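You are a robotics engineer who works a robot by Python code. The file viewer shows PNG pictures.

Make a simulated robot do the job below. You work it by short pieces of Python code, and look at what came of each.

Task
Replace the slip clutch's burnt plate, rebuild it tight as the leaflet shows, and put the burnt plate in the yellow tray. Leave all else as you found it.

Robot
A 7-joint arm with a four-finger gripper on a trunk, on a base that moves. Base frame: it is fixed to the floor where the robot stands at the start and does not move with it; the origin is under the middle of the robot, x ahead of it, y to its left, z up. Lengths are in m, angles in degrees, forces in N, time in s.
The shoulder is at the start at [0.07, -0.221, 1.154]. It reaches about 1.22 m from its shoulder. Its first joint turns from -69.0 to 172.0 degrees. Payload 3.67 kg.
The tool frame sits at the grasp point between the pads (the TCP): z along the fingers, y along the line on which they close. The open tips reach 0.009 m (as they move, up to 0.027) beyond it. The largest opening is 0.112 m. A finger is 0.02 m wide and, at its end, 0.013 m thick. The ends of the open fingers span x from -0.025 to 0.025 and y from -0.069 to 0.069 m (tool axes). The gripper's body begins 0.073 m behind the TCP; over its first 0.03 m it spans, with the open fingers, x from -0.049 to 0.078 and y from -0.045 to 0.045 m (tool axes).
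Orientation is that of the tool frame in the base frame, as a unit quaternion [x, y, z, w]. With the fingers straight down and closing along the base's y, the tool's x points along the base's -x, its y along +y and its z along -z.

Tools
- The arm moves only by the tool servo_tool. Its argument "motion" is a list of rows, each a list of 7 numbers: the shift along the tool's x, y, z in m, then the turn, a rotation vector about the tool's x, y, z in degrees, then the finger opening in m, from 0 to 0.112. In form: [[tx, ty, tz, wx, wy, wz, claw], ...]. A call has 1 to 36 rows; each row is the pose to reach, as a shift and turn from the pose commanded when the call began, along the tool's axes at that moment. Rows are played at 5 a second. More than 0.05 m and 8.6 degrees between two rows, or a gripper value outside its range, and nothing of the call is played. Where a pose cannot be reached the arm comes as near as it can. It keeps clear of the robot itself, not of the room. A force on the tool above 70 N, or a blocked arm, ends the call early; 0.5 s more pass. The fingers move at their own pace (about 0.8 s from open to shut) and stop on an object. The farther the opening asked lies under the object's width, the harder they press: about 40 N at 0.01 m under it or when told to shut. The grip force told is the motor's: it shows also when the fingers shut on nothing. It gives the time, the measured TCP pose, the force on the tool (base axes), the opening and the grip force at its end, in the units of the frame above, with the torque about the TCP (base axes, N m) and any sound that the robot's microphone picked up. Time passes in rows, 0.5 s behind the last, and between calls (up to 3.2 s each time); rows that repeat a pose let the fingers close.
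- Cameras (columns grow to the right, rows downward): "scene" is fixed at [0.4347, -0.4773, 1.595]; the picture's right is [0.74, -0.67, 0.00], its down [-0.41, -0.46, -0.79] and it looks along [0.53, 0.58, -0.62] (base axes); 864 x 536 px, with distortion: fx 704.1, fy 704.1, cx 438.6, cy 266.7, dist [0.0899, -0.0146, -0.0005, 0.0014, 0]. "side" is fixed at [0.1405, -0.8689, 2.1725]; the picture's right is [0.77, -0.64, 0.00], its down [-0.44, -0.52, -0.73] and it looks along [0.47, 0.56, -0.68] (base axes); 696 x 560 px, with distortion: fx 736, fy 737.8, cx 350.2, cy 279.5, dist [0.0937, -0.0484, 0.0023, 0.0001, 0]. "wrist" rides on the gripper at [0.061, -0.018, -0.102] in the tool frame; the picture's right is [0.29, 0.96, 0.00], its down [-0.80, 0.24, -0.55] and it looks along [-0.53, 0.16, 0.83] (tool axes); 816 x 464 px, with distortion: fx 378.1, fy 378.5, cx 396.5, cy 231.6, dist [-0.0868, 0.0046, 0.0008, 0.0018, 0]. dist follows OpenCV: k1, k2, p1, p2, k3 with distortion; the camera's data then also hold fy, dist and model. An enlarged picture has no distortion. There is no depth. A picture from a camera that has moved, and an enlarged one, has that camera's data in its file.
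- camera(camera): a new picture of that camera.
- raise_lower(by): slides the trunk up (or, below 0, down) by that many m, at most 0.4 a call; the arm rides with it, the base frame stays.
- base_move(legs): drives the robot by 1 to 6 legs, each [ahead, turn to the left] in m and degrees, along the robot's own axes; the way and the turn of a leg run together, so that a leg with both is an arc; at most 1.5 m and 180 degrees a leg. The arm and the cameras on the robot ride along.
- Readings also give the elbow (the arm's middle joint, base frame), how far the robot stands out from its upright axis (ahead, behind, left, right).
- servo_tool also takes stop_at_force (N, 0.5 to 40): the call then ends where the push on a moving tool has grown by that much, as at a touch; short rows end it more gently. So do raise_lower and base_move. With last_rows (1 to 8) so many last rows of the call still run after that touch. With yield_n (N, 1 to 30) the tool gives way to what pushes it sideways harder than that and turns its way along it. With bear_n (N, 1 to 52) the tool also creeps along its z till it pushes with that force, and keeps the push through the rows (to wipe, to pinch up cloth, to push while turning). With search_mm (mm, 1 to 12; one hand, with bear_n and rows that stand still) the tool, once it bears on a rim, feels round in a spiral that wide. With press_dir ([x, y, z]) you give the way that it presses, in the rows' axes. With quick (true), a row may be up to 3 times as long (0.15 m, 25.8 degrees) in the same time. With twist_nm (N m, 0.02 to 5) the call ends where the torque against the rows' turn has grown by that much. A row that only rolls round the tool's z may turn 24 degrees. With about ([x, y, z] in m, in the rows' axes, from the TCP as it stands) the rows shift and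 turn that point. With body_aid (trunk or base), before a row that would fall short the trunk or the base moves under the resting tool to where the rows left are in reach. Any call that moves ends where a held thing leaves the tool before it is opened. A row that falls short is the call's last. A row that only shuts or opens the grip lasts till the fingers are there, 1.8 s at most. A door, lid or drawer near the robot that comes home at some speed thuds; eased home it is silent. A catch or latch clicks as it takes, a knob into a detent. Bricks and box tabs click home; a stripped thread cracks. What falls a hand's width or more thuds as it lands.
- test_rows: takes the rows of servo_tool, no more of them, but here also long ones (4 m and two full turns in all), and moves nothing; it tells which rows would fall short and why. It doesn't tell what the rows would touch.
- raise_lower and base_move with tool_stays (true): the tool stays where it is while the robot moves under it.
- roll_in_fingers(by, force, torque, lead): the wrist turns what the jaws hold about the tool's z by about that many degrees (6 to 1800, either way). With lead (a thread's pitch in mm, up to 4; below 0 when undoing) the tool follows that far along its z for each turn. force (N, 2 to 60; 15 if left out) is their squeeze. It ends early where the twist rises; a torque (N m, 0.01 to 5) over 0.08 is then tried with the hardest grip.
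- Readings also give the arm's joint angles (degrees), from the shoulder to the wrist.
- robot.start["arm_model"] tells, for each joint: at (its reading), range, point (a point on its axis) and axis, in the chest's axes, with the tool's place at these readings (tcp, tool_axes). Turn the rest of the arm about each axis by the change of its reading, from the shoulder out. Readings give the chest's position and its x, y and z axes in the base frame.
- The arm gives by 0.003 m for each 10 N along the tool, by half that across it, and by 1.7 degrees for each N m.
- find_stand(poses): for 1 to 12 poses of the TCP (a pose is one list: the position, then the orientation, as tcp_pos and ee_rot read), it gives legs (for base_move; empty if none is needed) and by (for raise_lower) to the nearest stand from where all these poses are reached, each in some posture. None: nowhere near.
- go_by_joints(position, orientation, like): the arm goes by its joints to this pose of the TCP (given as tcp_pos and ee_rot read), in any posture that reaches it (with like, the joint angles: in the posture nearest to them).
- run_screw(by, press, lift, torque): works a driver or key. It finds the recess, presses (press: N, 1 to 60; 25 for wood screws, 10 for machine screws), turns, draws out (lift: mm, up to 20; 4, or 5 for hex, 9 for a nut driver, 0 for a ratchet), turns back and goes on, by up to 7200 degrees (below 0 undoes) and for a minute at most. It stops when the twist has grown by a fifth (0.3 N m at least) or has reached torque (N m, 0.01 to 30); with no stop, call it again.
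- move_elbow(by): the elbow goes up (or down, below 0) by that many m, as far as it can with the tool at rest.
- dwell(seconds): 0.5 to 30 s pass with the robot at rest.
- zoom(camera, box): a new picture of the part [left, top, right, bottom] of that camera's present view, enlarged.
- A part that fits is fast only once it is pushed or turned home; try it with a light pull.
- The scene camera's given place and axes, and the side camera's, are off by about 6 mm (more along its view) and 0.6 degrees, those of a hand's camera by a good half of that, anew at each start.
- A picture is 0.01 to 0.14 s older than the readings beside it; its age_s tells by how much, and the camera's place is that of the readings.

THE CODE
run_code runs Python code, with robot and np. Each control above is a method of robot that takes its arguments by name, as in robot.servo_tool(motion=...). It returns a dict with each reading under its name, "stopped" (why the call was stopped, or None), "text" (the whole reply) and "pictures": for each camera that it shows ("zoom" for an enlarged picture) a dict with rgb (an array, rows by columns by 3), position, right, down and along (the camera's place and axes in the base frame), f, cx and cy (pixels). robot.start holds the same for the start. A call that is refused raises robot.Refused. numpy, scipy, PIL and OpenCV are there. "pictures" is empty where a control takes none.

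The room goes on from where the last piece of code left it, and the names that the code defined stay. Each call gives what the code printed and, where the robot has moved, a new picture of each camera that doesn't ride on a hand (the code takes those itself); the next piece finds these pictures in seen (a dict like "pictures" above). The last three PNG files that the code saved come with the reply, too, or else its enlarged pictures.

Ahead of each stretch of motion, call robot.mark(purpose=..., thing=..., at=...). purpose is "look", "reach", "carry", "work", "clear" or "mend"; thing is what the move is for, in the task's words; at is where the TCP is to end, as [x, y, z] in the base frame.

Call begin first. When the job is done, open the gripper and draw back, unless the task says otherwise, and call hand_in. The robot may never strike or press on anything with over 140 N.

Request:
begin()

```text
The code runs in /workdir/runs/start0.
t: 0.0
tcp_pos: [0.4902, 0.2216, 1.1561]
ee_rot: [0.0, 1.0, -0.001, 0.0]
contact_force: [0.3, -0.9, -0.7]
wrist_torque: [-0.02, 0.02, 0.02]
grip_width: 0.1119
finger_force: 0.0
joint angles: [165.6, -12.6, 45.8, 107.6, -2.2, -53.5, 48.5]
elbow: [0.22, -0.0784, 1.6345]
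trunk travel left (down, up): [-0.602, 0.238]
robot x, y, heading: [-0.0026, -0.0013, -0.0]
stands out: [0.559, 0.28, 0.3, 0.302]
chest position: [0.0006, 0.0005, 1.1533]
chest axes: [[1.0, 0.0, -0.0001], [0.0, 1.0, 0.0001], [0.0001, -0.0001, 1.0]]
at 0 s; pictures: scene, side
```

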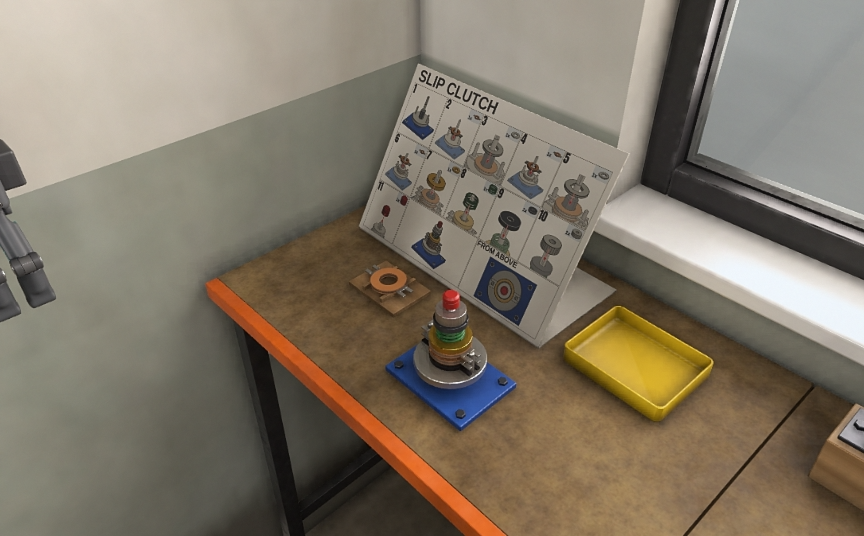

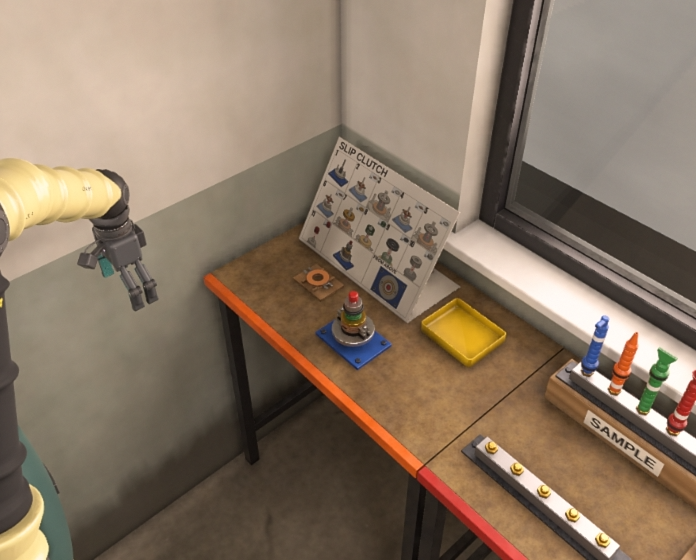

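```python
from PIL import Image
import cv2
print(robot.start.keys())
print(robot.start['arm_model'])
def save(p,name): Image.fromarray(p['rgb']).save(name)
z=robot.zoom(camera='scene',box=[350,50,640,350]); save(z['pictures']['zoom'],'a.png')
print(z['text'])
z=robot.zoom(camera='scene',box=[380,280,530,435]); save(z['pictures']['zoom'],'b.png')
z=robot.zoom(camera='scene',box=[340,245,440,325]); save(z['pictures']['zoom'],'c.png')
```

```text
dict_keys(['stopped', 'text', 't', 'tcp_pos', 'ee_rot', 'contact_force', 'wrist_torque', 'grip_width', 'finger_force', 'joint angles', 'elbow', 'trunk travel left (down, up)', 'robot x, y, heading', 'stands out', 'chest position', 'chest axes', 'pictures', 'arm_model'])
{'at': [165.63, -12.6, 45.85, 107.62, -2.2, -53.45, 48.46], 'range': [[-66.0, 170.0], [-23.0, 147.0], [-147.0, 147.0], [2.0, 144.0], [-164.0, 164.0], [-115.0, 115.0], [-172.0, 172.0]], 'point': [[0.0699, -0.1361, 0.0001], [0.0699, -0.2214, 0.0001], [0.1076, -0.1874, 0.1476], [0.219, -0.0823, 0.4798], [0.3163, 0.0254, 0.4177], [0.4902, 0.2216, 0.2234], [0.4902, 0.2216, 0.1684]], 'axis': [[0.0, -1.0, 0.0001], [0.9687, 0.0, -0.2481], [0.2421, 0.2182, 0.9454], [-0.7328, 0.6798, 0.0307], [0.5328, 0.6013, -0.5954], [0.7485, -0.6631, 0.0001], [0.0002, 0.0, -1.0]], 'slides': [False, False, False, False, False, False, False], 'tcp': [0.4903, 0.2216, 0.0019], 'tool_axes': [[-1.0, 0.0, -0.0002], [0.0, 1.0, 0.0], [0.0002, 0.0, -1.0]]}
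1.81 times; it has an f, cx and cy of its own
at 0 s; pictures: a.png, b.png, c.png
```

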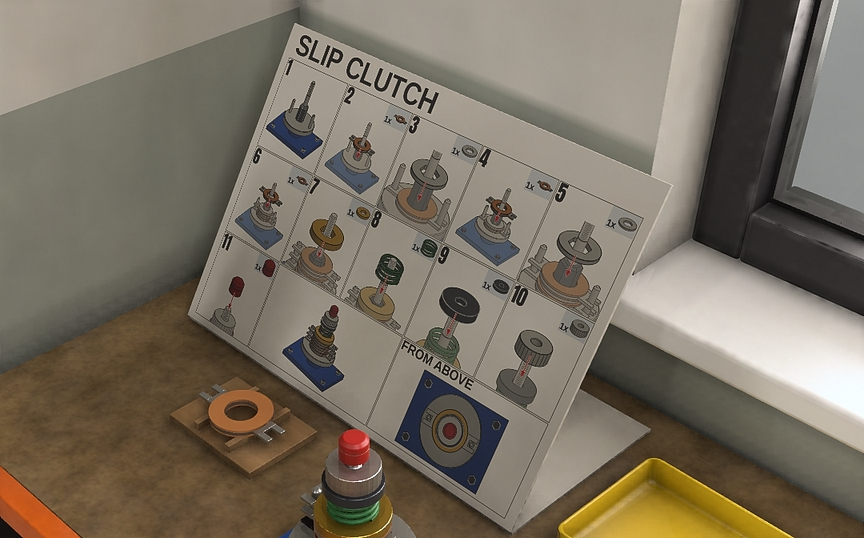

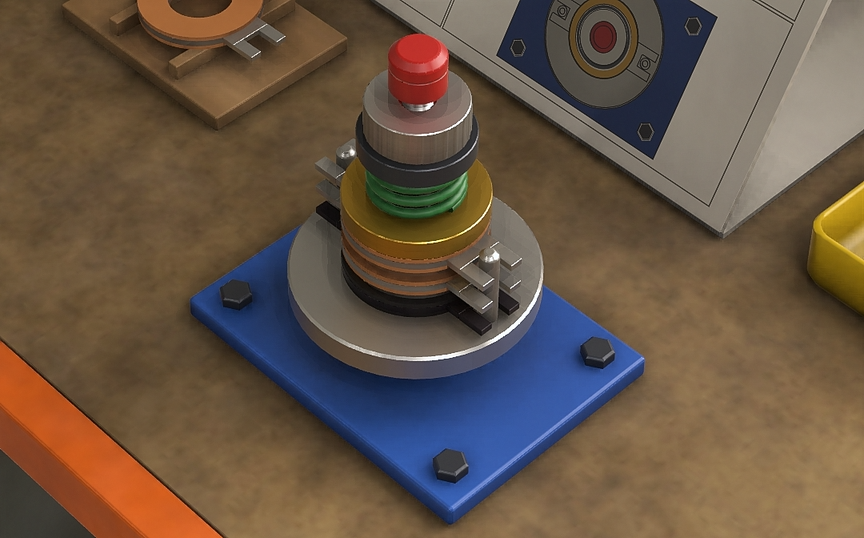

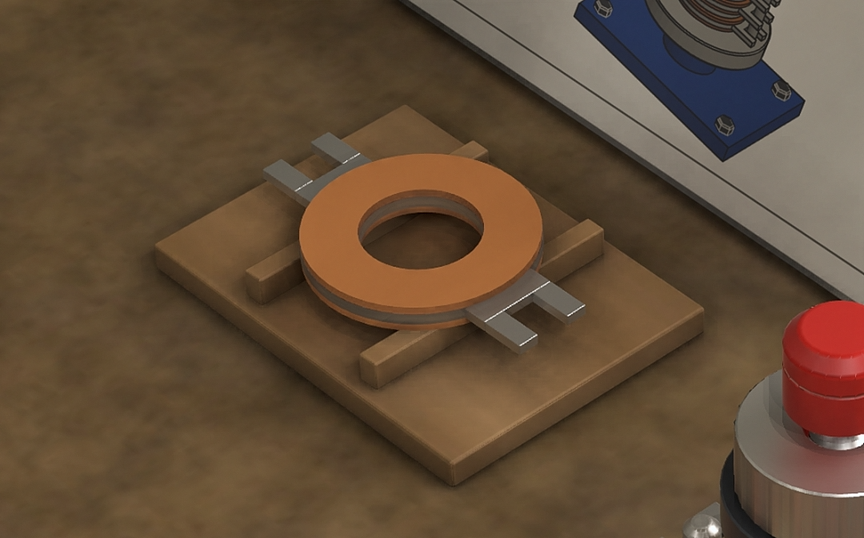

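```python
z=robot.zoom(camera='scene',box=[385,75,515,195]); save(z['pictures']['zoom'],'a.png')
z=robot.zoom(camera='scene',box=[490,120,620,240]); save(z['pictures']['zoom'],'b.png')
z=robot.zoom(camera='scene',box=[360,145,490,275]); save(z['pictures']['zoom'],'c.png')
```

```text
at 0 s; pictures: a.png, b.png, c.png
```

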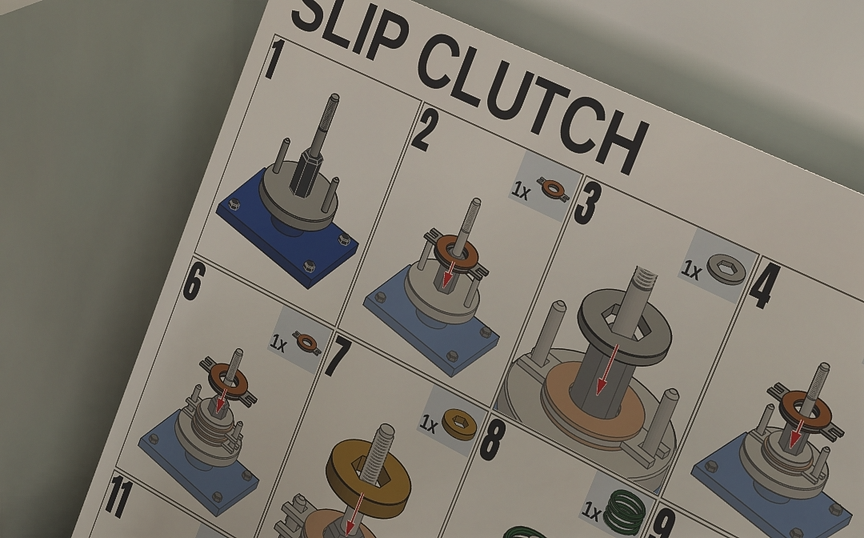

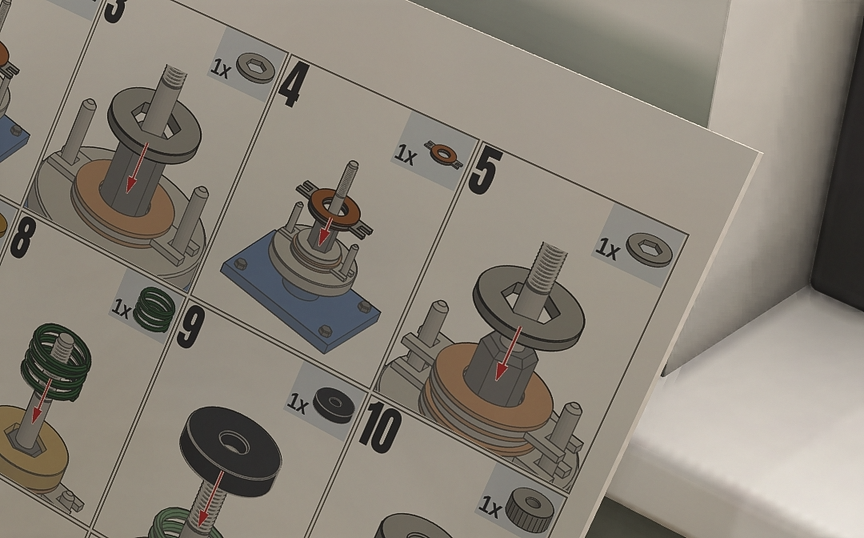

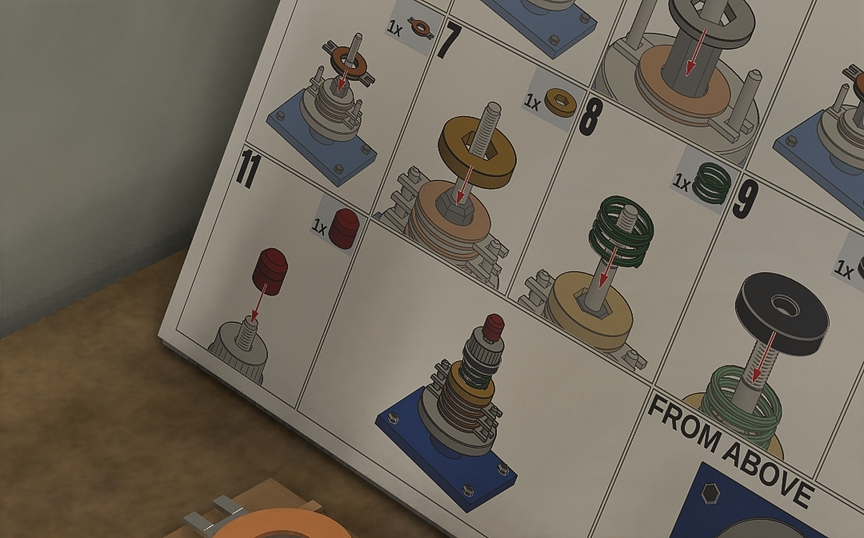

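```python
z=robot.zoom(camera='scene',box=[465,195,595,335]); save(z['pictures']['zoom'],'a.png')
z=robot.zoom(camera='scene',box=[405,285,495,395]); save(z['pictures']['zoom'],'b.png')
z=robot.zoom(camera='side',box=[310,280,400,370]); save(z['pictures']['zoom'],'c.png')
```

```text
at 0 s; pictures: a.png, b.png, c.png
```

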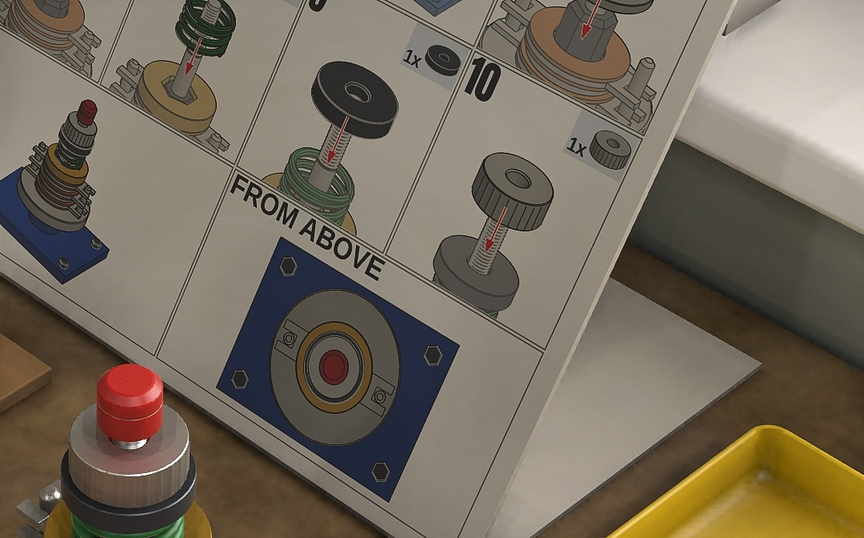

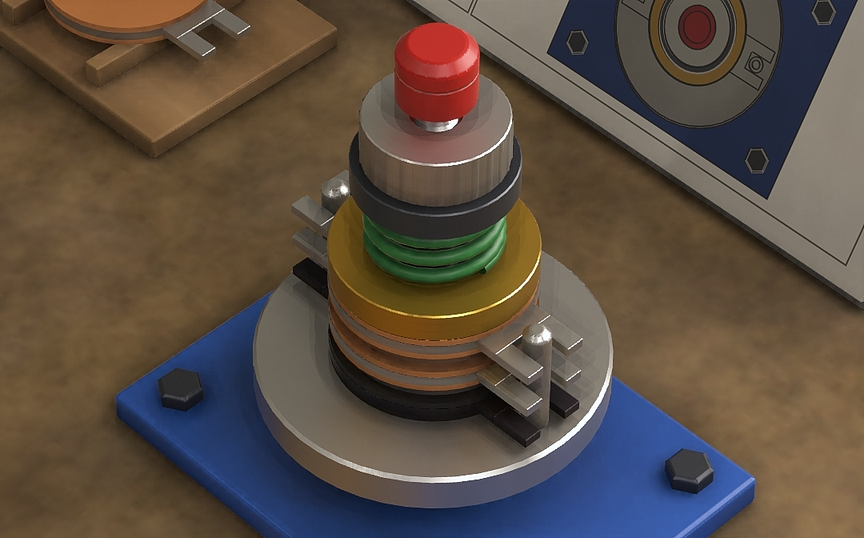

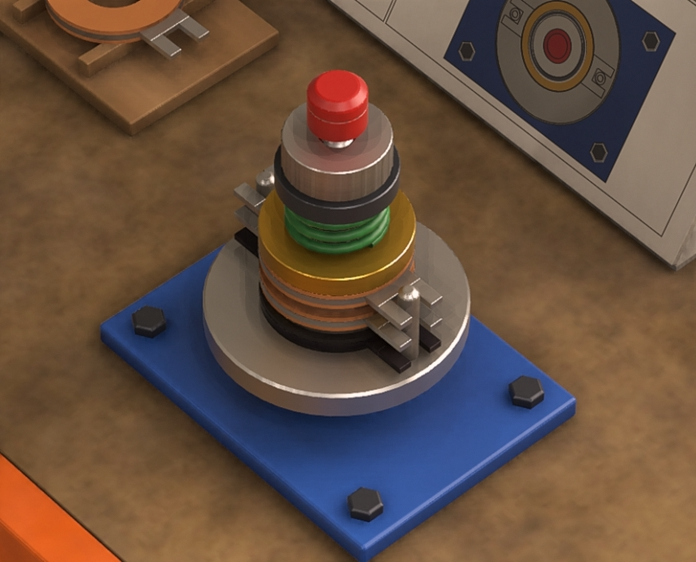

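```python
r=robot.camera(camera='wrist'); w0=r['pictures']['wrist']; save(w0,'a.png')
print({k:v for k,v in w0.items() if k!='rgb'})
for c in ('scene','side'):
    print({k:v for k,v in robot.start['pictures'][c].items() if k!='rgb'})
print({k:v for k,v in z['pictures']['zoom'].items() if k!='rgb'})
```

```text
{'position': array([0.4291, 0.2036, 1.2578]), 'right': array([-2.885e-01,  9.575e-01,  8.000e-04]), 'down': array([0.7977, 0.2399, 0.5532]), 'along': array([ 0.5295,  0.1603, -0.833 ]), 'f': 378.1, 'cx': 396.5, 'cy': 231.6, 'fy': 378.5, 'dist': array([-0.0868,  0.0046,  0.0008,  0.0018,  0.    ]), 'model': 'radial', 'age_s': 0.093}
{'position': array([ 0.4347, -0.4773,  1.595 ]), 'right': array([ 0.742 , -0.6704,  0.    ]), 'down': array([-0.4149, -0.4592, -0.7855]), 'along': array([ 0.5266,  0.5829, -0.6189]), 'f': 704.1, 'cx': 438.6, 'cy': 266.7, 'fy': 704.1, 'dist': array([ 0.0899, -0.0146, -0.0005,  0.0014,  0.    ]), 'model': 'radial', 'age_s': 0.07}
{'position': array([ 0.1405, -0.8689,  2.1725]), 'right': array([ 0.7654, -0.6436,  0.    ]), 'down': array([-0.4404, -0.5238, -0.7292]), 'along': array([ 0.4693,  0.5581, -0.6843]), 'f': 736.0, 'cx': 350.2, 'cy': 279.5, 'fy': 737.8, 'dist': array([ 0.0937, -0.0484,  0.0023,  0.0001,  0.    ]), 'model': 'radial', 'age_s': 0.1}
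{'position': array([ 0.1405, -0.8689,  2.1725]), 'right': array([ 0.7654, -0.6436,  0.    ]), 'down': array([-0.4404, -0.5238, -0.7292]), 'along': array([ 0.4693,  0.5581, -0.6843]), 'f': 4615.9, 'cx': 317.9, 'cy': -3.1, 'age_s': 0.1}
at 0 s; pictures: a.png
```

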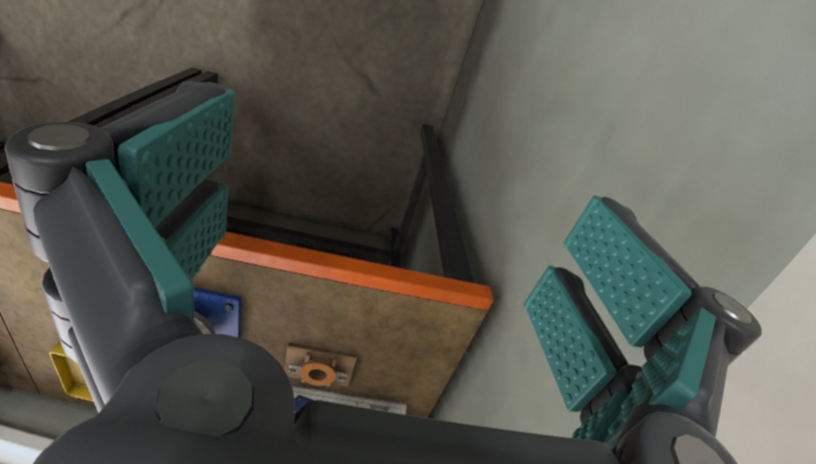

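```python
from scipy.spatial.transform import Rotation as Rot
from scipy.optimize import least_squares
def Kd(p):
    return np.array([[p['f'],0,p['cx']],[0,p.get('fy',p['f']),p['cy']],[0,0,1.]]), np.array(p.get('dist',np.zeros(5)),float)
def Rm(p): return np.array([p['right'],p['down'],p['along']],float)
def ray(p,uv):
    K,d=Kd(p); n=cv2.undistortPoints(np.array([[uv]],float),K,d)[0,0]
    v=Rm(p).T@np.array([n[0],n[1],1]); return np.array(p['position'],float),v/np.linalg.norm(v)
def proj(p,P):
    K,d=Kd(p); P=np.atleast_2d(P).astype(float); c=(P-np.array(p['position']))@Rm(p).T
    return cv2.projectPoints(c,np.zeros(3),np.zeros(3),K,d)[0][:,0,:]
def onz(p,uv,z):
    o,v=ray(p,uv); return o+v*(z-o[2])/v[2]
def tri(obs):
    A=np.zeros((3,3));b=np.zeros(3);rs=[ray(p,uv) for p,uv in obs]
    for o,v in rs:
        M=np.eye(3)-np.outer(v,v);A+=M;b+=M@o
    X=np.linalg.solve(A,b)
    return X,[np.linalg.norm(np.cross(X-o,v)) for o,v in rs]
def zoom(cam,box,name=None):
    p=robot.zoom(camera=cam,box=box)['pictures']['zoom']
    if name: save(p,name)
    return p
np.set_printoptions(precision=4,suppress=True,linewidth=150)
zw=zoom('wrist',[180,280,380,410],'a.png')
zs=zoom('scene',[340,245,540,435],'b.png')
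zd=zoom('side',[280,255,400,375],'c.png')
S0=robot.start['pictures']['scene'];D0=robot.start['pictures']['side']
print(tri([(w0,(318,374)),(S0,(388.5,278))]))
print(tri([(w0,(493,297)),(S0,(206,284)),(D0,(205,278))]))
```

```text
(array([0.9672, 0.2321, 0.8803]), [np.float64(0.0035480720406001207), np.float64(0.003548072040600037)])
(array([0.7564, 0.4515, 0.8514]), [np.float64(0.0008844093060994059), np.float64(0.004471587455956791), np.float64(0.004722340892678723)])
at 0 s; pictures: a.png, b.png, c.png
```

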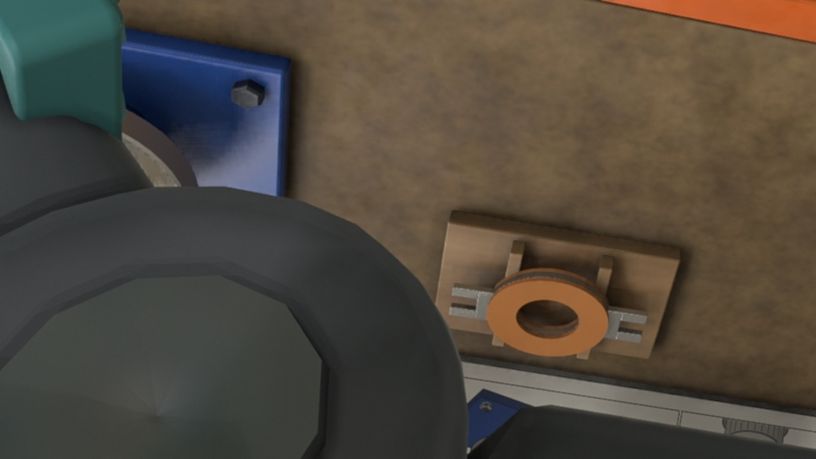

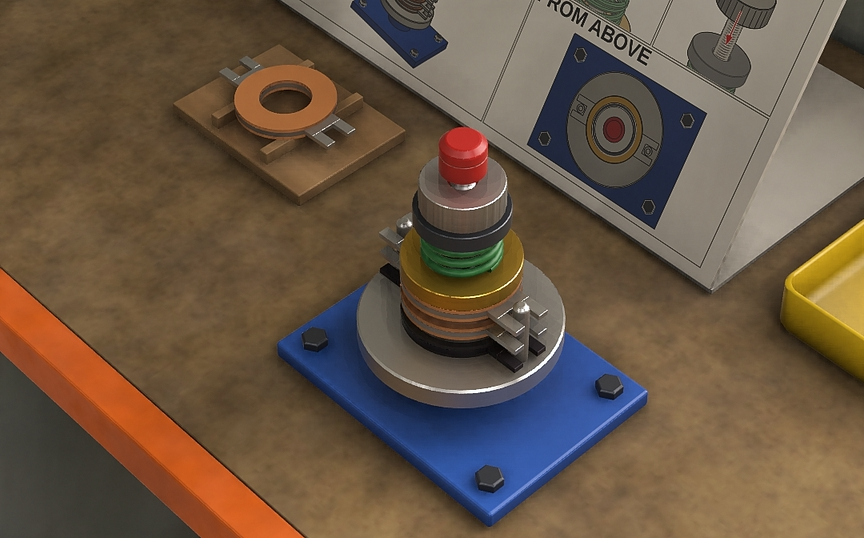

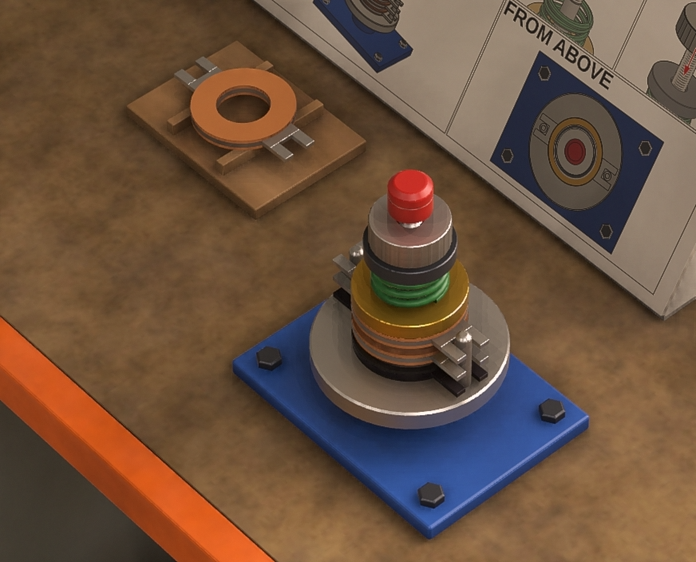

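```python
pts={
'bolt':[(zw,(247,95)),(zs,(314.5,337)),(zd,(269,355))],
'basecorner':[(zw,(289,62)),(zs,(278,345)),(zd,(234,364))],
'plate':[(zw,(547,318)),(zs,(285.5,98)),(zd,(243.5,104))],
'wood_nl':[(zw,(680,251)),(zs,(174,104)),(zd,(126,107))],
'wood_nr':[(zw,(452,213)),(zs,(300.5,195)),(zd,(257,210))],
'wood_fr':[(zw,(433,325)),(zs,(406,129)),(zd,(366,144))],
}
for k,o in pts.items(): print(k,tri(o)[0],np.round(tri(o)[1],4), tri(o[:2])[0], tri([o[0],o[2]])[0])
for nm,uv,uv2 in [('bNL',(314.5,337),(269,355)),('bNR',(489,477),(431,493)),('bFR',(609,384),(552,409))]:
    print(nm,onz(zs,uv,0.872),onz(zd,uv2,0.872))
for uv in [(619,307),(565,345),(659,407),(713,360)]:
    print('tray',onz(S0,uv,0.885))
for uv in [(359,228),(540,346),(615,290)]:
    print('leaflet',onz(S0,uv,0.858))
for uv in [(215,280),(500,530),(812,388),(688,534)]:
    print('edge',onz(S0,uv,0.858))
```

```text
bolt [0.862  0.0841 0.8767] [0.0021 0.0084 0.0069] [0.865  0.0819 0.8711] [0.8596 0.0866 0.8832]
basecorner [0.8492 0.0977 0.8675] [0.0007 0.0072 0.0067] [0.8517 0.0957 0.8621] [0.8466 0.0997 0.8736]
plate [0.9629 0.232  0.8854] [0.0025 0.0085 0.0067] [0.9661 0.2307 0.8806] [0.9591 0.2329 0.8927]
wood_nl [0.9234 0.2871 0.8668] [0.0008 0.0069 0.0073] [0.9266 0.286  0.8614] [0.9187 0.2867 0.8743]
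wood_nr [0.9282 0.1777 0.8666] [0.0005 0.0069 0.0072] [0.9313 0.176  0.8611] [0.9245 0.1788 0.873 ]
wood_fr [1.0058 0.1788 0.8703] [0.0032 0.0079 0.0057] [1.0104 0.1778 0.8655] [1.0017 0.1803 0.8769]
bNL [0.8597 0.0774 0.872 ] [0.8673 0.0961 0.872 ]
bNR [ 0.8628 -0.0454  0.872 ] [ 0.8708 -0.0275  0.872 ]
bFR [ 0.9457 -0.0426  0.872 ] [ 0.9533 -0.0246  0.872 ]
tray [ 1.1749 -0.0641  0.885 ]
tray [ 1.0515 -0.0626  0.885 ]
tray [ 1.0535 -0.2154  0.885 ]
tray [ 1.1797 -0.2158  0.885 ]
leaflet [1.0306 0.398  0.858 ]
leaflet [ 1.046  -0.0238  0.858 ]
leaflet [ 1.2321 -0.019   0.858 ]
edge [0.7661 0.4364 0.858 ]
edge [ 0.7891 -0.189   0.858 ]
edge [ 1.2592 -0.3206  0.858 ]
edge [ 0.944  -0.3312  0.858 ]
at 0 s; pictures: none, as the robot has not moved
```

```python
zc=zoom('scene',[405,285,495,395],'b.png')
ax=np.array([0.9027,0.0174])
def circ(c,z,r,n=72):
    a=np.linspace(0,2*np.pi,n);return np.c_[c[0]+r*np.cos(a),c[1]+r*np.sin(a),np.full(n,z)]
def fitc(p,pts,c0,z0,r0,free='zr'):
    def res(x):
        d=dict(x=c0[0],y=c0[1],z=z0,r=r0); d.update(dict(zip(free,x)))
        return [np.linalg.norm(onz(p,uv,d['z'])[:2]-[d['x'],d['y']])-d['r'] for uv in pts]
    d0=dict(x=c0[0],y=c0[1],z=z0,r=r0)
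    s=least_squares(res,[d0[k] for k in free],x_scale=0.001); return dict(zip(free,np.round(s.x,4))),np.round(s.fun*1000,2)
print('flange top',fitc(zc,[(254,352),(433,481),(613,362),(300,441),(560,447)],ax,0.9,0.05))
print('brass top',fitc(zc,[(328,242),(434,317),(541,242),(360,296),(510,296)],ax,0.94,0.03))
print('brass bot',fitc(zc,[(329,265),(434,340),(360,318)],ax,0.94,0.03))
print('seat top',fitc(zc,[(349,157),(435,216),(521,157),(380,203)],ax,0.97,0.024))
print('seat bot',fitc(zc,[(350,177),(435,237),(521,177)],ax,0.97,0.024))
print('nut top',fitc(zc,[(360,114),(436,165),(513,114),(390,154)],ax,0.99,0.02))
print('cap top',fitc(zc,[(406,44),(437,64),(468,44),(437,24)],ax,1.02,0.01))
print('cap bot',fitc(zc,[(396,95),(437,122),(479,95)],ax,1.0,0.01))
print('burnt bot',fitc(zc,[(330,348),(434,421),(360,399)],ax,0.9,0.03))
print('f3 bot',fitc(zc,[(329,287),(434,359),(360,338)],ax,0.92,0.03))
print('f2 bot',fitc(zc,[(329,318),(434,392),(360,370)],ax,0.92,0.03))
im=Image.fromarray(zc['rgb']).crop((280,170,620,470)).resize((1020,900),Image.LANCZOS); im.save('a.png')
```

```text
flange top ({'z': np.float64(0.9033), 'r': np.float64(0.0502)}, array([-0.42, -0.53,  0.2 ,  0.39,  0.36]))
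brass top ({'z': np.float64(0.9441), 'r': np.float64(0.0289)}, array([-0.17, -0.08,  0.13,  0.05,  0.07]))
brass bot ({'z': np.float64(0.9352), 'r': np.float64(0.0286)}, array([ 0.01,  0.02, -0.02]))
seat top ({'z': np.float64(0.975), 'r': np.float64(0.0229)}, array([ 0.01, -0.14, -0.05,  0.18]))
seat bot ({'z': np.float64(0.9676), 'r': np.float64(0.0229)}, array([-0.19,  0.01,  0.18]))
nut top ({'z': np.float64(0.9906), 'r': np.float64(0.0201)}, array([-0.19,  0.08,  0.2 , -0.08]))
cap top ({'z': np.float64(1.0145), 'r': np.float64(0.008)}, array([-0.04, -0.02,  0.09, -0.03]))
cap bot ({'z': np.float64(0.9972), 'r': np.float64(0.0109)}, array([-0.4 ,  0.02,  0.38]))
burnt bot ({'z': np.float64(0.9041), 'r': np.float64(0.0286)}, array([-0.01, -0.03,  0.04]))
f3 bot ({'z': np.float64(0.928), 'r': np.float64(0.0287)}, array([-0.04, -0.11,  0.15]))
f2 bot ({'z': np.float64(0.9156), 'r': np.float64(0.0287)}, array([ 0.  ,  0.01, -0.01]))
at 0 s; pictures: b.png, a.png
```

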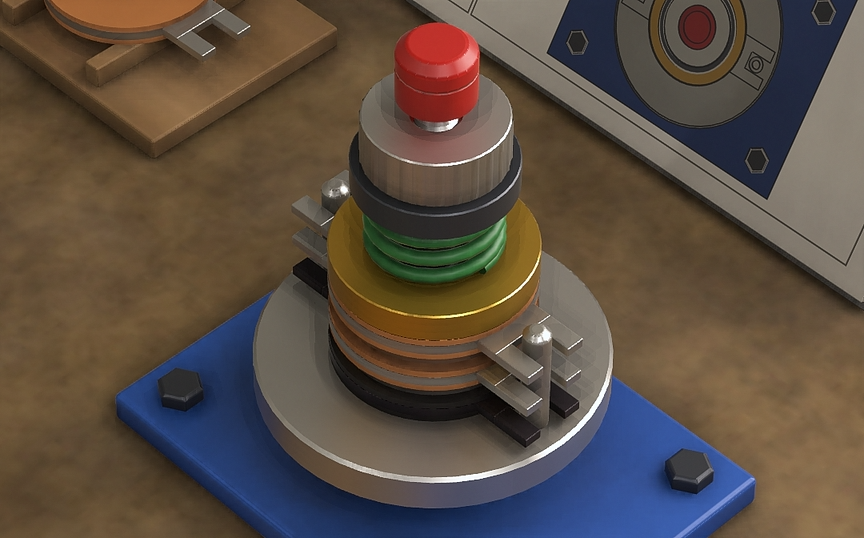

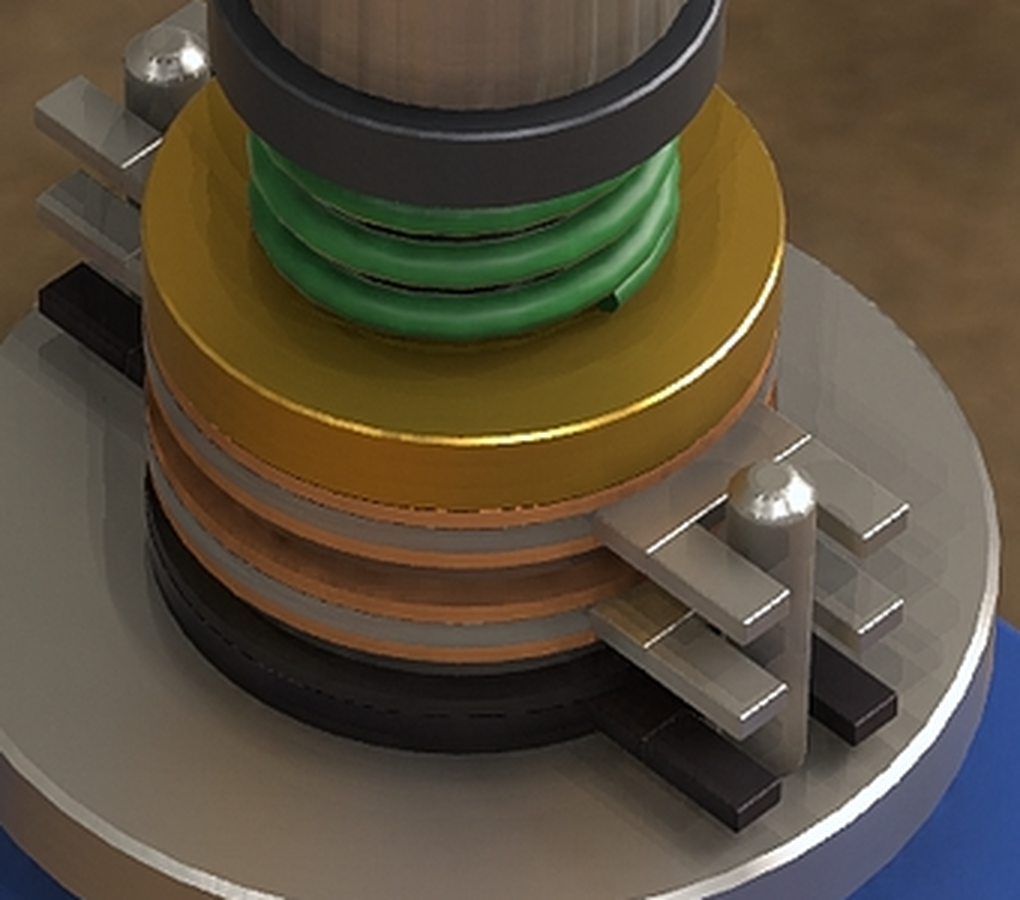

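```python
zg=zoom('side',[70,200,190,320],'a.png')
zg2=zoom('scene',[0,130,120,330],'b.png')
def quat(yaw,tilt=0):
    # yaw 0: tool x along base -x, y along +y ; yaw about base z
    R0=Rot.from_quat([0,1,0,0])
    return (Rot.from_euler('z',yaw,degrees=True)*R0*Rot.from_euler('y',tilt,degrees=True))
for yaw in (90,-90):
    q=list(quat(yaw).as_quat())
    poses=[[0.903,0.017,0.93]+q,[0.903,0.017,1.08]+q,[0.965,0.23,0.90]+q,[0.965,0.23,1.05]+q,[1.11,-0.14,0.89]+q,[0.82,-0.25,0.88]+q,[0.82,0.2,0.88]+q,[1.0,-0.28,0.88]+q]
    r=robot.find_stand(poses=poses); print(yaw,r['text'])
```

```text
90 legs: [[0.0, 18.4], [0.2372, 0.0], [0.0, -18.4]]
by: 0.0
-90 legs: [[0.0, 18.4], [0.2372, 0.0], [0.0, -18.4]]
by: 0.0
at 0 s; pictures: scene, side, a.png, b.png
```

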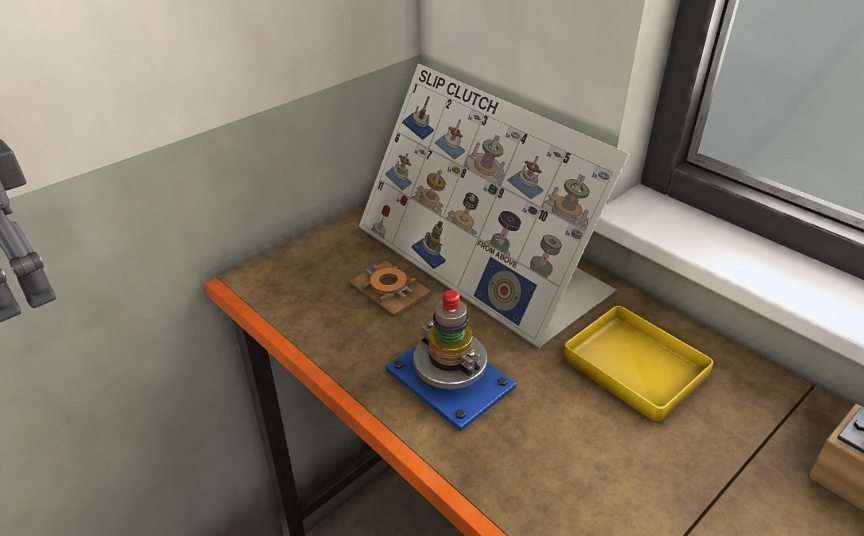

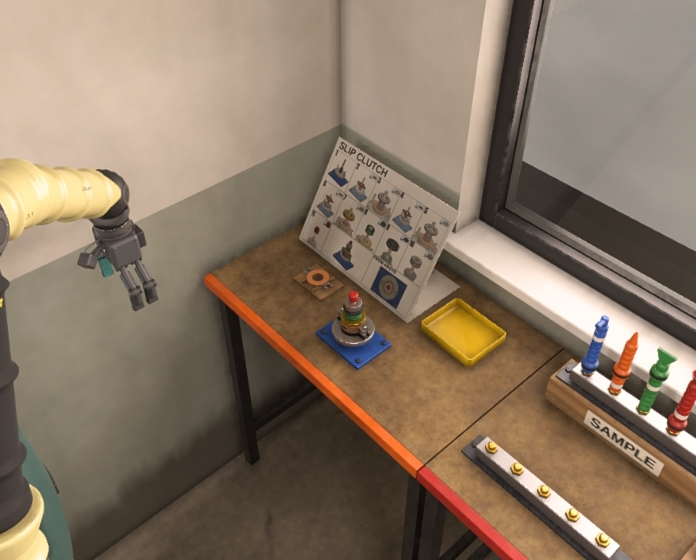

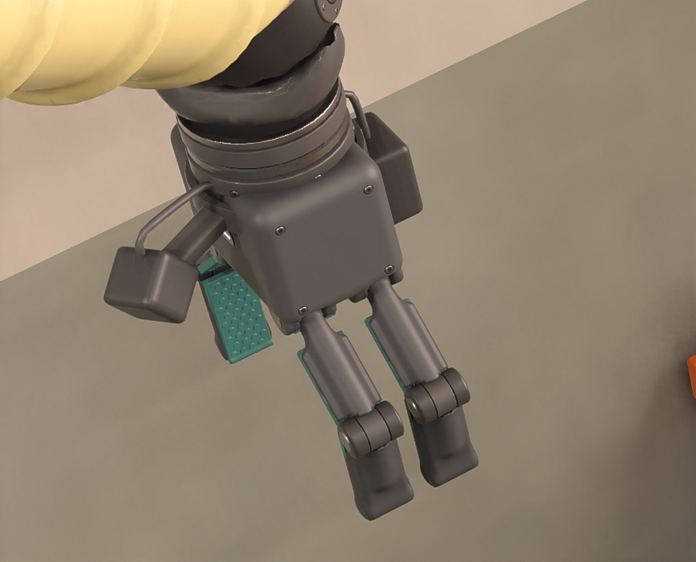

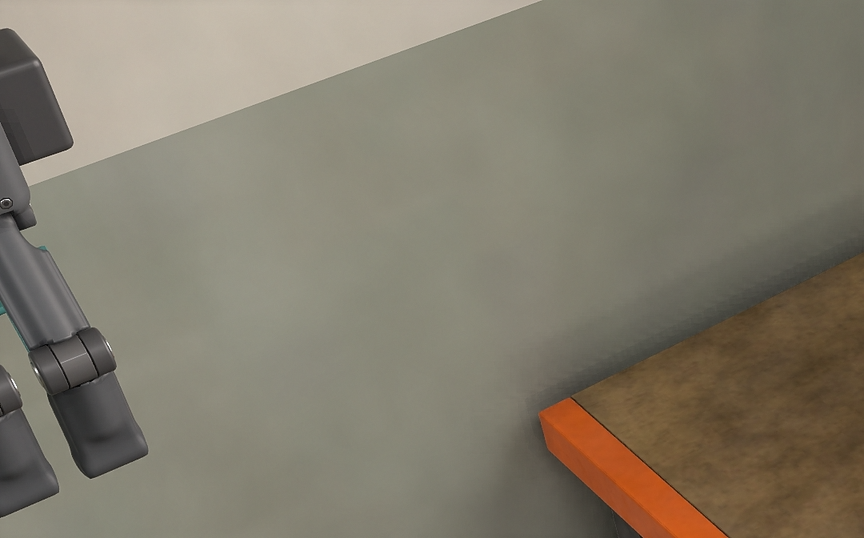

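```python
from scipy.spatial.transform import Slerp
import pickle
REF={'zc':zc,'zs':zs,'zd':zd}
cur=robot.start
def upd(r,show=True):
    global cur
    if 'tcp_pos' in r: cur=r
    if show:
        e=(Rot.from_quat(r['ee_rot'])*Rot.from_quat([0,1,0,0]).inv()).as_euler('xyz',degrees=True)
        print('t',r['t'],'p',r['tcp_pos'],'eul',np.round(e,2),'F',r['contact_force'],'T',r['wrist_torque'],'w',r['grip_width'],'ff',r['finger_force'],'stop',r['stopped'])
    return r
robot.mark(purpose='reach',thing='red cap of the slip clutch',at=[0.903,0.017,1.02])
r=upd(robot.base_move(legs=[[0.30,0]])); print(r['text'])
w1=robot.camera(camera='wrist')['pictures']['wrist']; save(w1,'a.png')
```

```text
t 3.1 p [0.7934, 0.222, 1.156] eul [-0.11  0.    0.  ] F [-0.3, -0.4, -0.5] T [0.0, -0.04, -0.01] w 0.1119 ff 0.0 stop None
t: 3.1
tcp_pos: [0.7934, 0.222, 1.156]
ee_rot: [0.0, 1.0, -0.001, 0.0]
contact_force: [-0.3, -0.4, -0.5]
wrist_torque: [0.0, -0.04, -0.01]
grip_width: 0.1119
finger_force: 0.0
joint angles: [164.3, -11.4, 47.0, 107.6, -4.8, -53.6, 50.8]
elbow: [0.5309, -0.0915, 1.6338]
trunk travel left (down, up): [-0.602, 0.238]
robot x, y, heading: [0.3042, -0.0021, 0.1]
stands out: [0.558, 0.28, 0.3, 0.301]
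chest position: [0.3034, -0.0003, 1.1535]
chest axes: [[1.0, 0.0, 0.0004], [0.0, 1.0, 0.0001], [-0.0004, -0.0001, 1.0]]
at 3 s; pictures: scene, side, a.png
```

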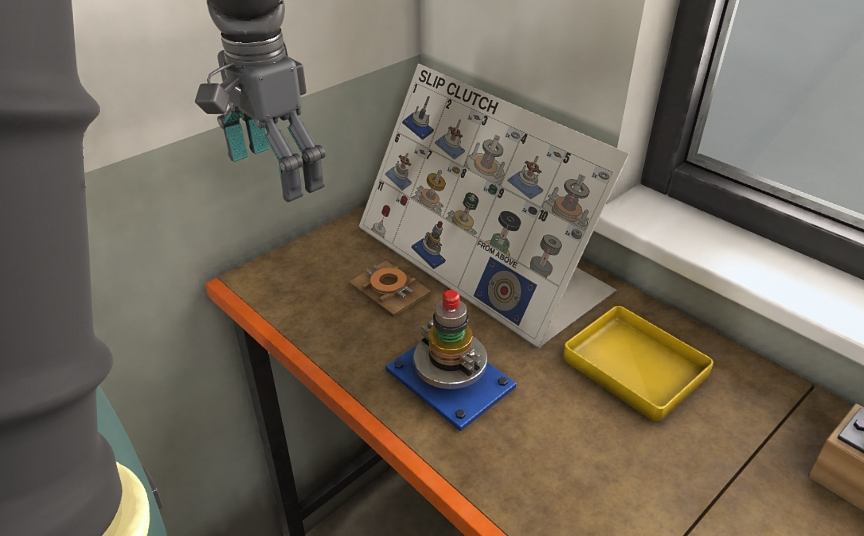

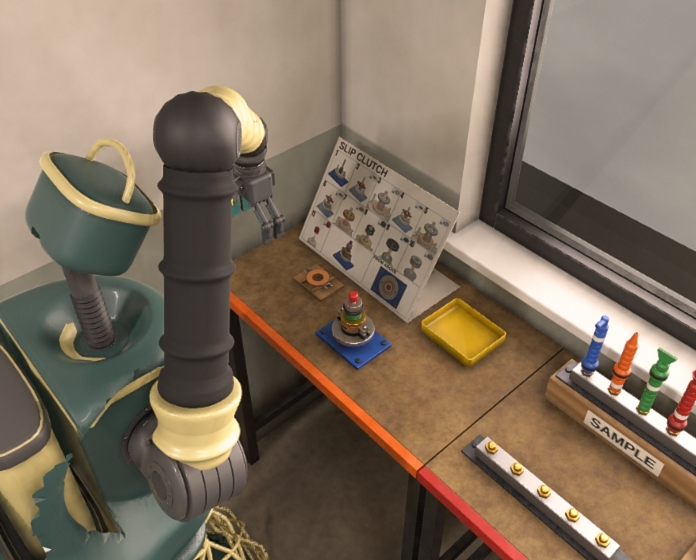

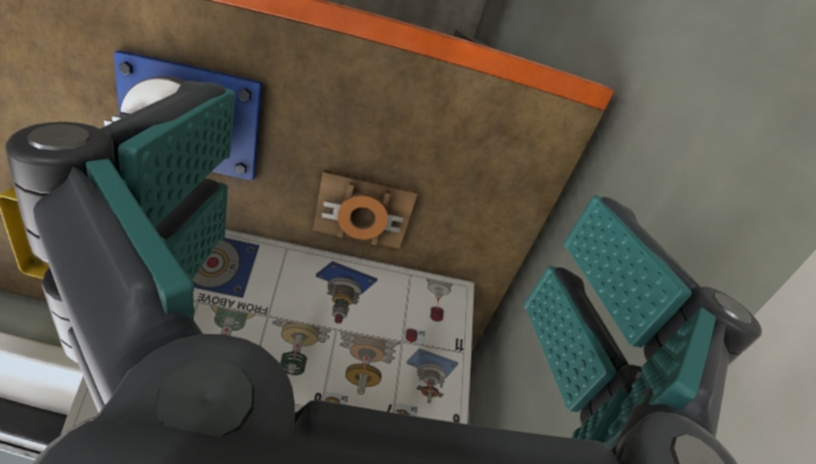

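```python
st1=cur
zw1b=zoom('wrist',[100,40,280,190],'a.png')
zw1p=zoom('wrist',[300,160,436,260],'b.png')
zs1g=zoom('scene',[190,60,340,210],'c.png')
print(tri([(w0,(318,374)),(w1,(362.5,217))]))
```

```text
(array([0.9574, 0.2316, 0.891 ]), [np.float64(0.0012039235499248368), np.float64(0.0012039235499247875)])
at 3 s; pictures: a.png, b.png, c.png
```

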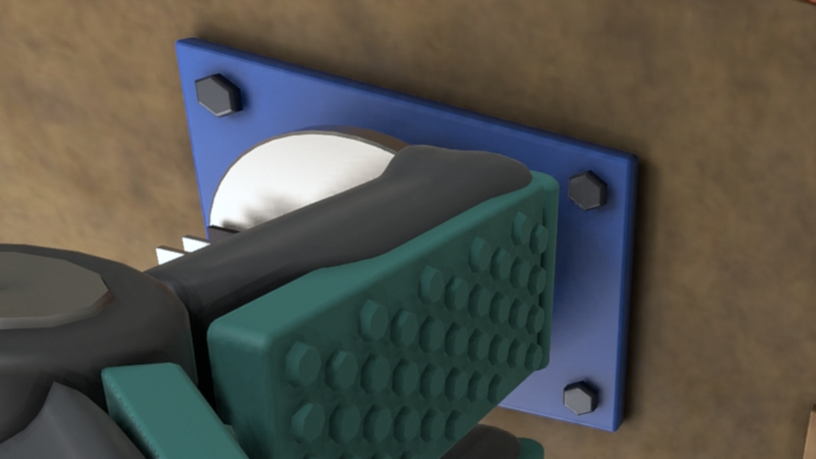

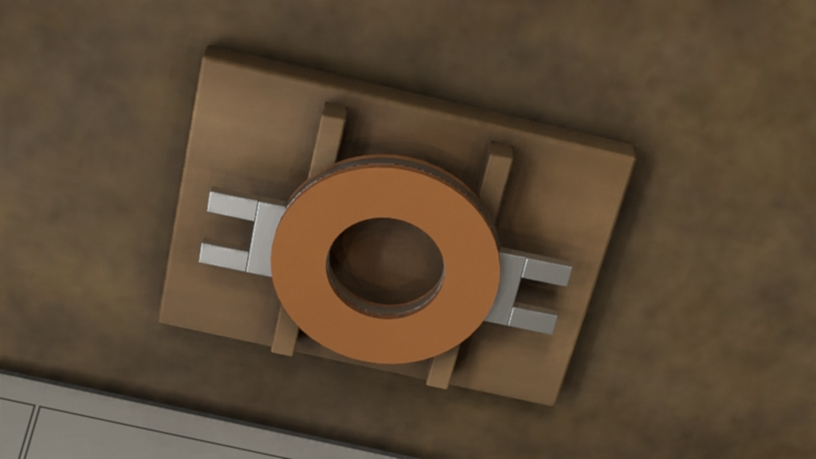

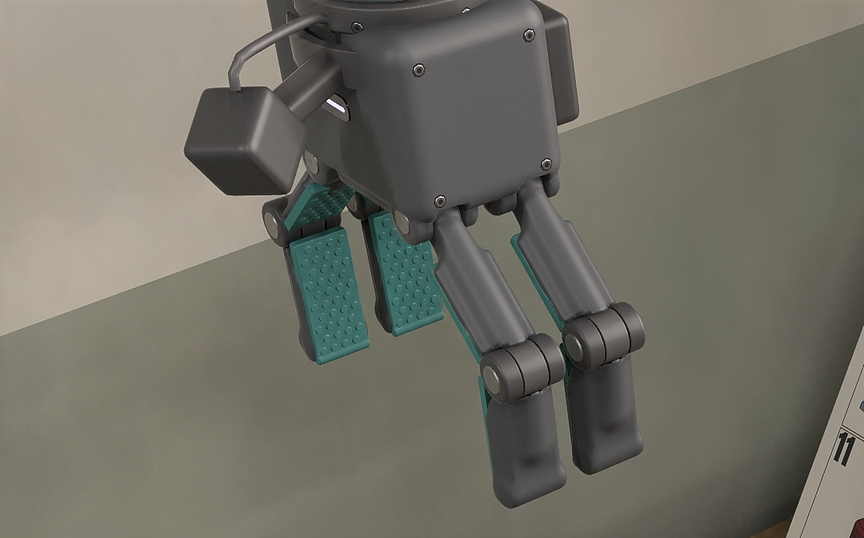

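```python
def pose(r=None):
    r=r or cur
    return np.array(r['tcp_pos'],float),Rot.from_quat(r['ee_rot'])
def rows_to(targets,base=None):
    p0,R0=base or pose()
    return [list(R0.inv().apply(np.array(p)-p0))+list((R0.inv()*R).as_rotvec(degrees=True))+[float(w)] for p,R,w in targets]
def path(wps,v=0.2,wv=38,blend=0.03,w0=None,base=None,nmin=2):
    # wps: list of (pos,Rot,opening); rounded corners, eased start and stop
    p0,R0=base or pose(); w0=cur['grip_width'] if w0 is None else w0
    P=[p0]+[np.array(w[0],float) for w in wps]; Rs=[R0]+[w[1] for w in wps]; W=[min(w0,0.112)]+[w[2] for w in wps]
    vs=v if hasattr(v,'__len__') else [v]*len(wps)
    T=[0]
    for i in range(1,len(P)):
        T.append(T[-1]+max(np.linalg.norm(P[i]-P[i-1])/vs[i-1],np.degrees((Rs[i-1].inv()*Rs[i]).magnitude())/wv,0.02))
    T=np.array(T); rv=np.array([(R0.inv()*R).as_rotvec() for R in Rs]); X=np.c_[np.array(P),rv,W]
    h=0.15 # half width of the smoothing window, s
    n=max(nmin,int(np.ceil((T[-1]+2*h)/0.2))); out=[]
    for t in np.linspace(-h,T[-1]+h,n+1)[1:]:
        ts=np.clip(np.linspace(t-h,t+h,15),0,T[-1])
        x=np.array([np.interp(ts,T,X[:,k]).mean() for k in range(7)])
        out.append((x[:3],R0*Rot.from_rotvec(x[3:6]),float(np.clip(x[6],0,0.112))))
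    return out
def go(wps,v=0.2,show=True,hold=0,w0=None,base=None,test=False,**kw):
    tg=path(wps,v,w0=w0,base=base); tg+= [tg[-1]]*hold
    rows=rows_to(tg,base)
    if test: return robot.test_rows(motion=rows)
    return upd(robot.servo_tool(motion=rows,**kw),show)
def wpic(name=None):
    p=robot.camera(camera='wrist')['pictures']['wrist']
    if name: save(p,name)
    return p
Q=quat(-90)
wps=[([0.900,0.022,1.08],Q,0.058)]
print(go(wps,test=True)['text'])
r=go(wps); print(r['joint angles'],r['elbow'])
st2=cur; w2=wpic('a.png')
```

```text
every row is in reach
t 6.7 p [0.9014, 0.0216, 1.0805] eul [ -0.08   0.24 -90.  ] F [-0.2, -0.6, -0.1] T [0.0, -0.01, -0.01] w 0.0585 ff 0.0 stop None
[160.5, -8.9, 23.1, 115.0, 0.6, -43.6, 114.2] [0.5773, -0.1299, 1.6231]
at 7 s; pictures: scene, side, a.png
```

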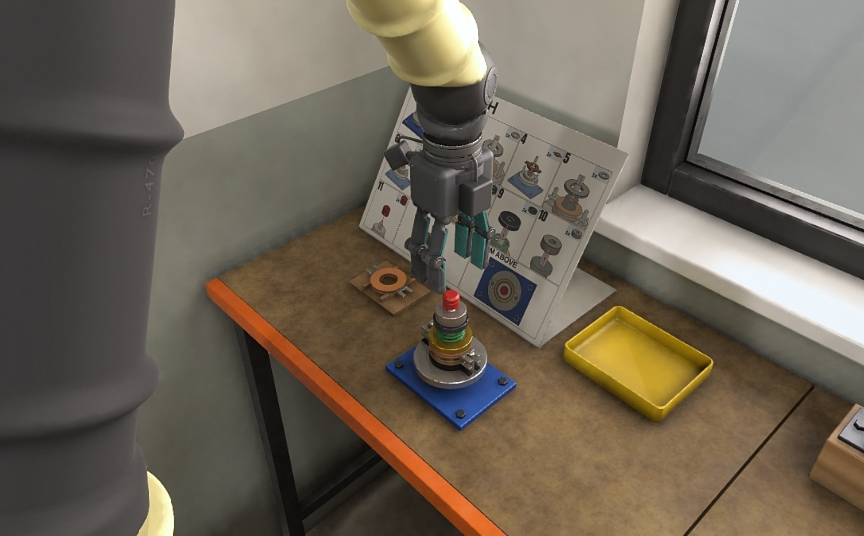

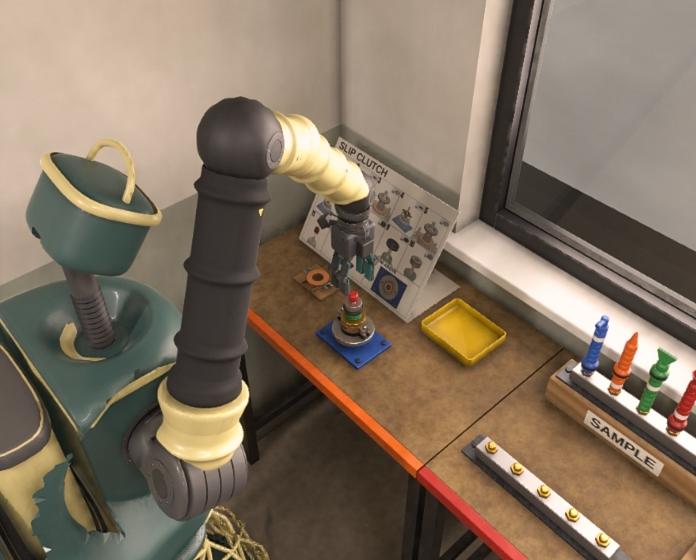

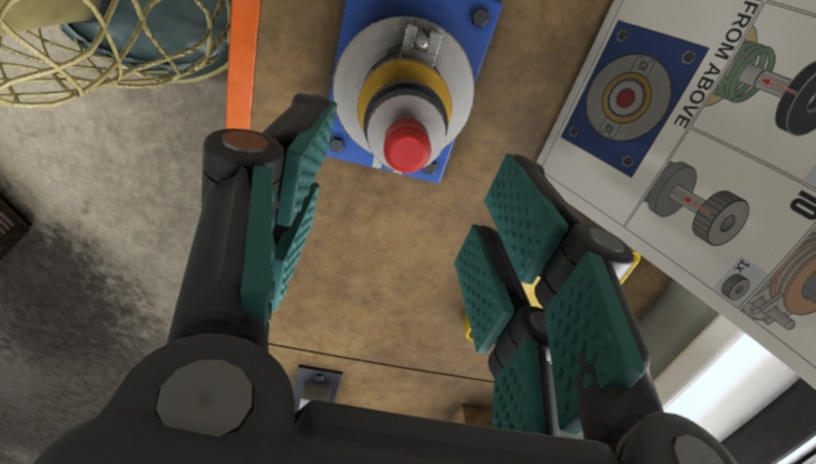

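```python
zw2=zoom('wrist',[300,0,520,190],'a.png')
zs2g=zoom('scene',[395,190,510,315],'b.png')
zw2f=zoom('wrist',[420,140,660,370],'c.png')
print({k:v for k,v in zw2.items() if k!='rgb'})
```

```text
{'position': array([0.8824, 0.0829, 1.1829]), 'right': array([ 0.9574,  0.2888, -0.0014]), 'down': array([ 0.2417, -0.7987,  0.551 ]), 'along': array([ 0.1579, -0.5279, -0.8345]), 'f': 865.2, 'cx': 376.2, 'cy': 554.2, 'age_s': 0.08}
at 7 s; pictures: a.png, b.png, c.png
```

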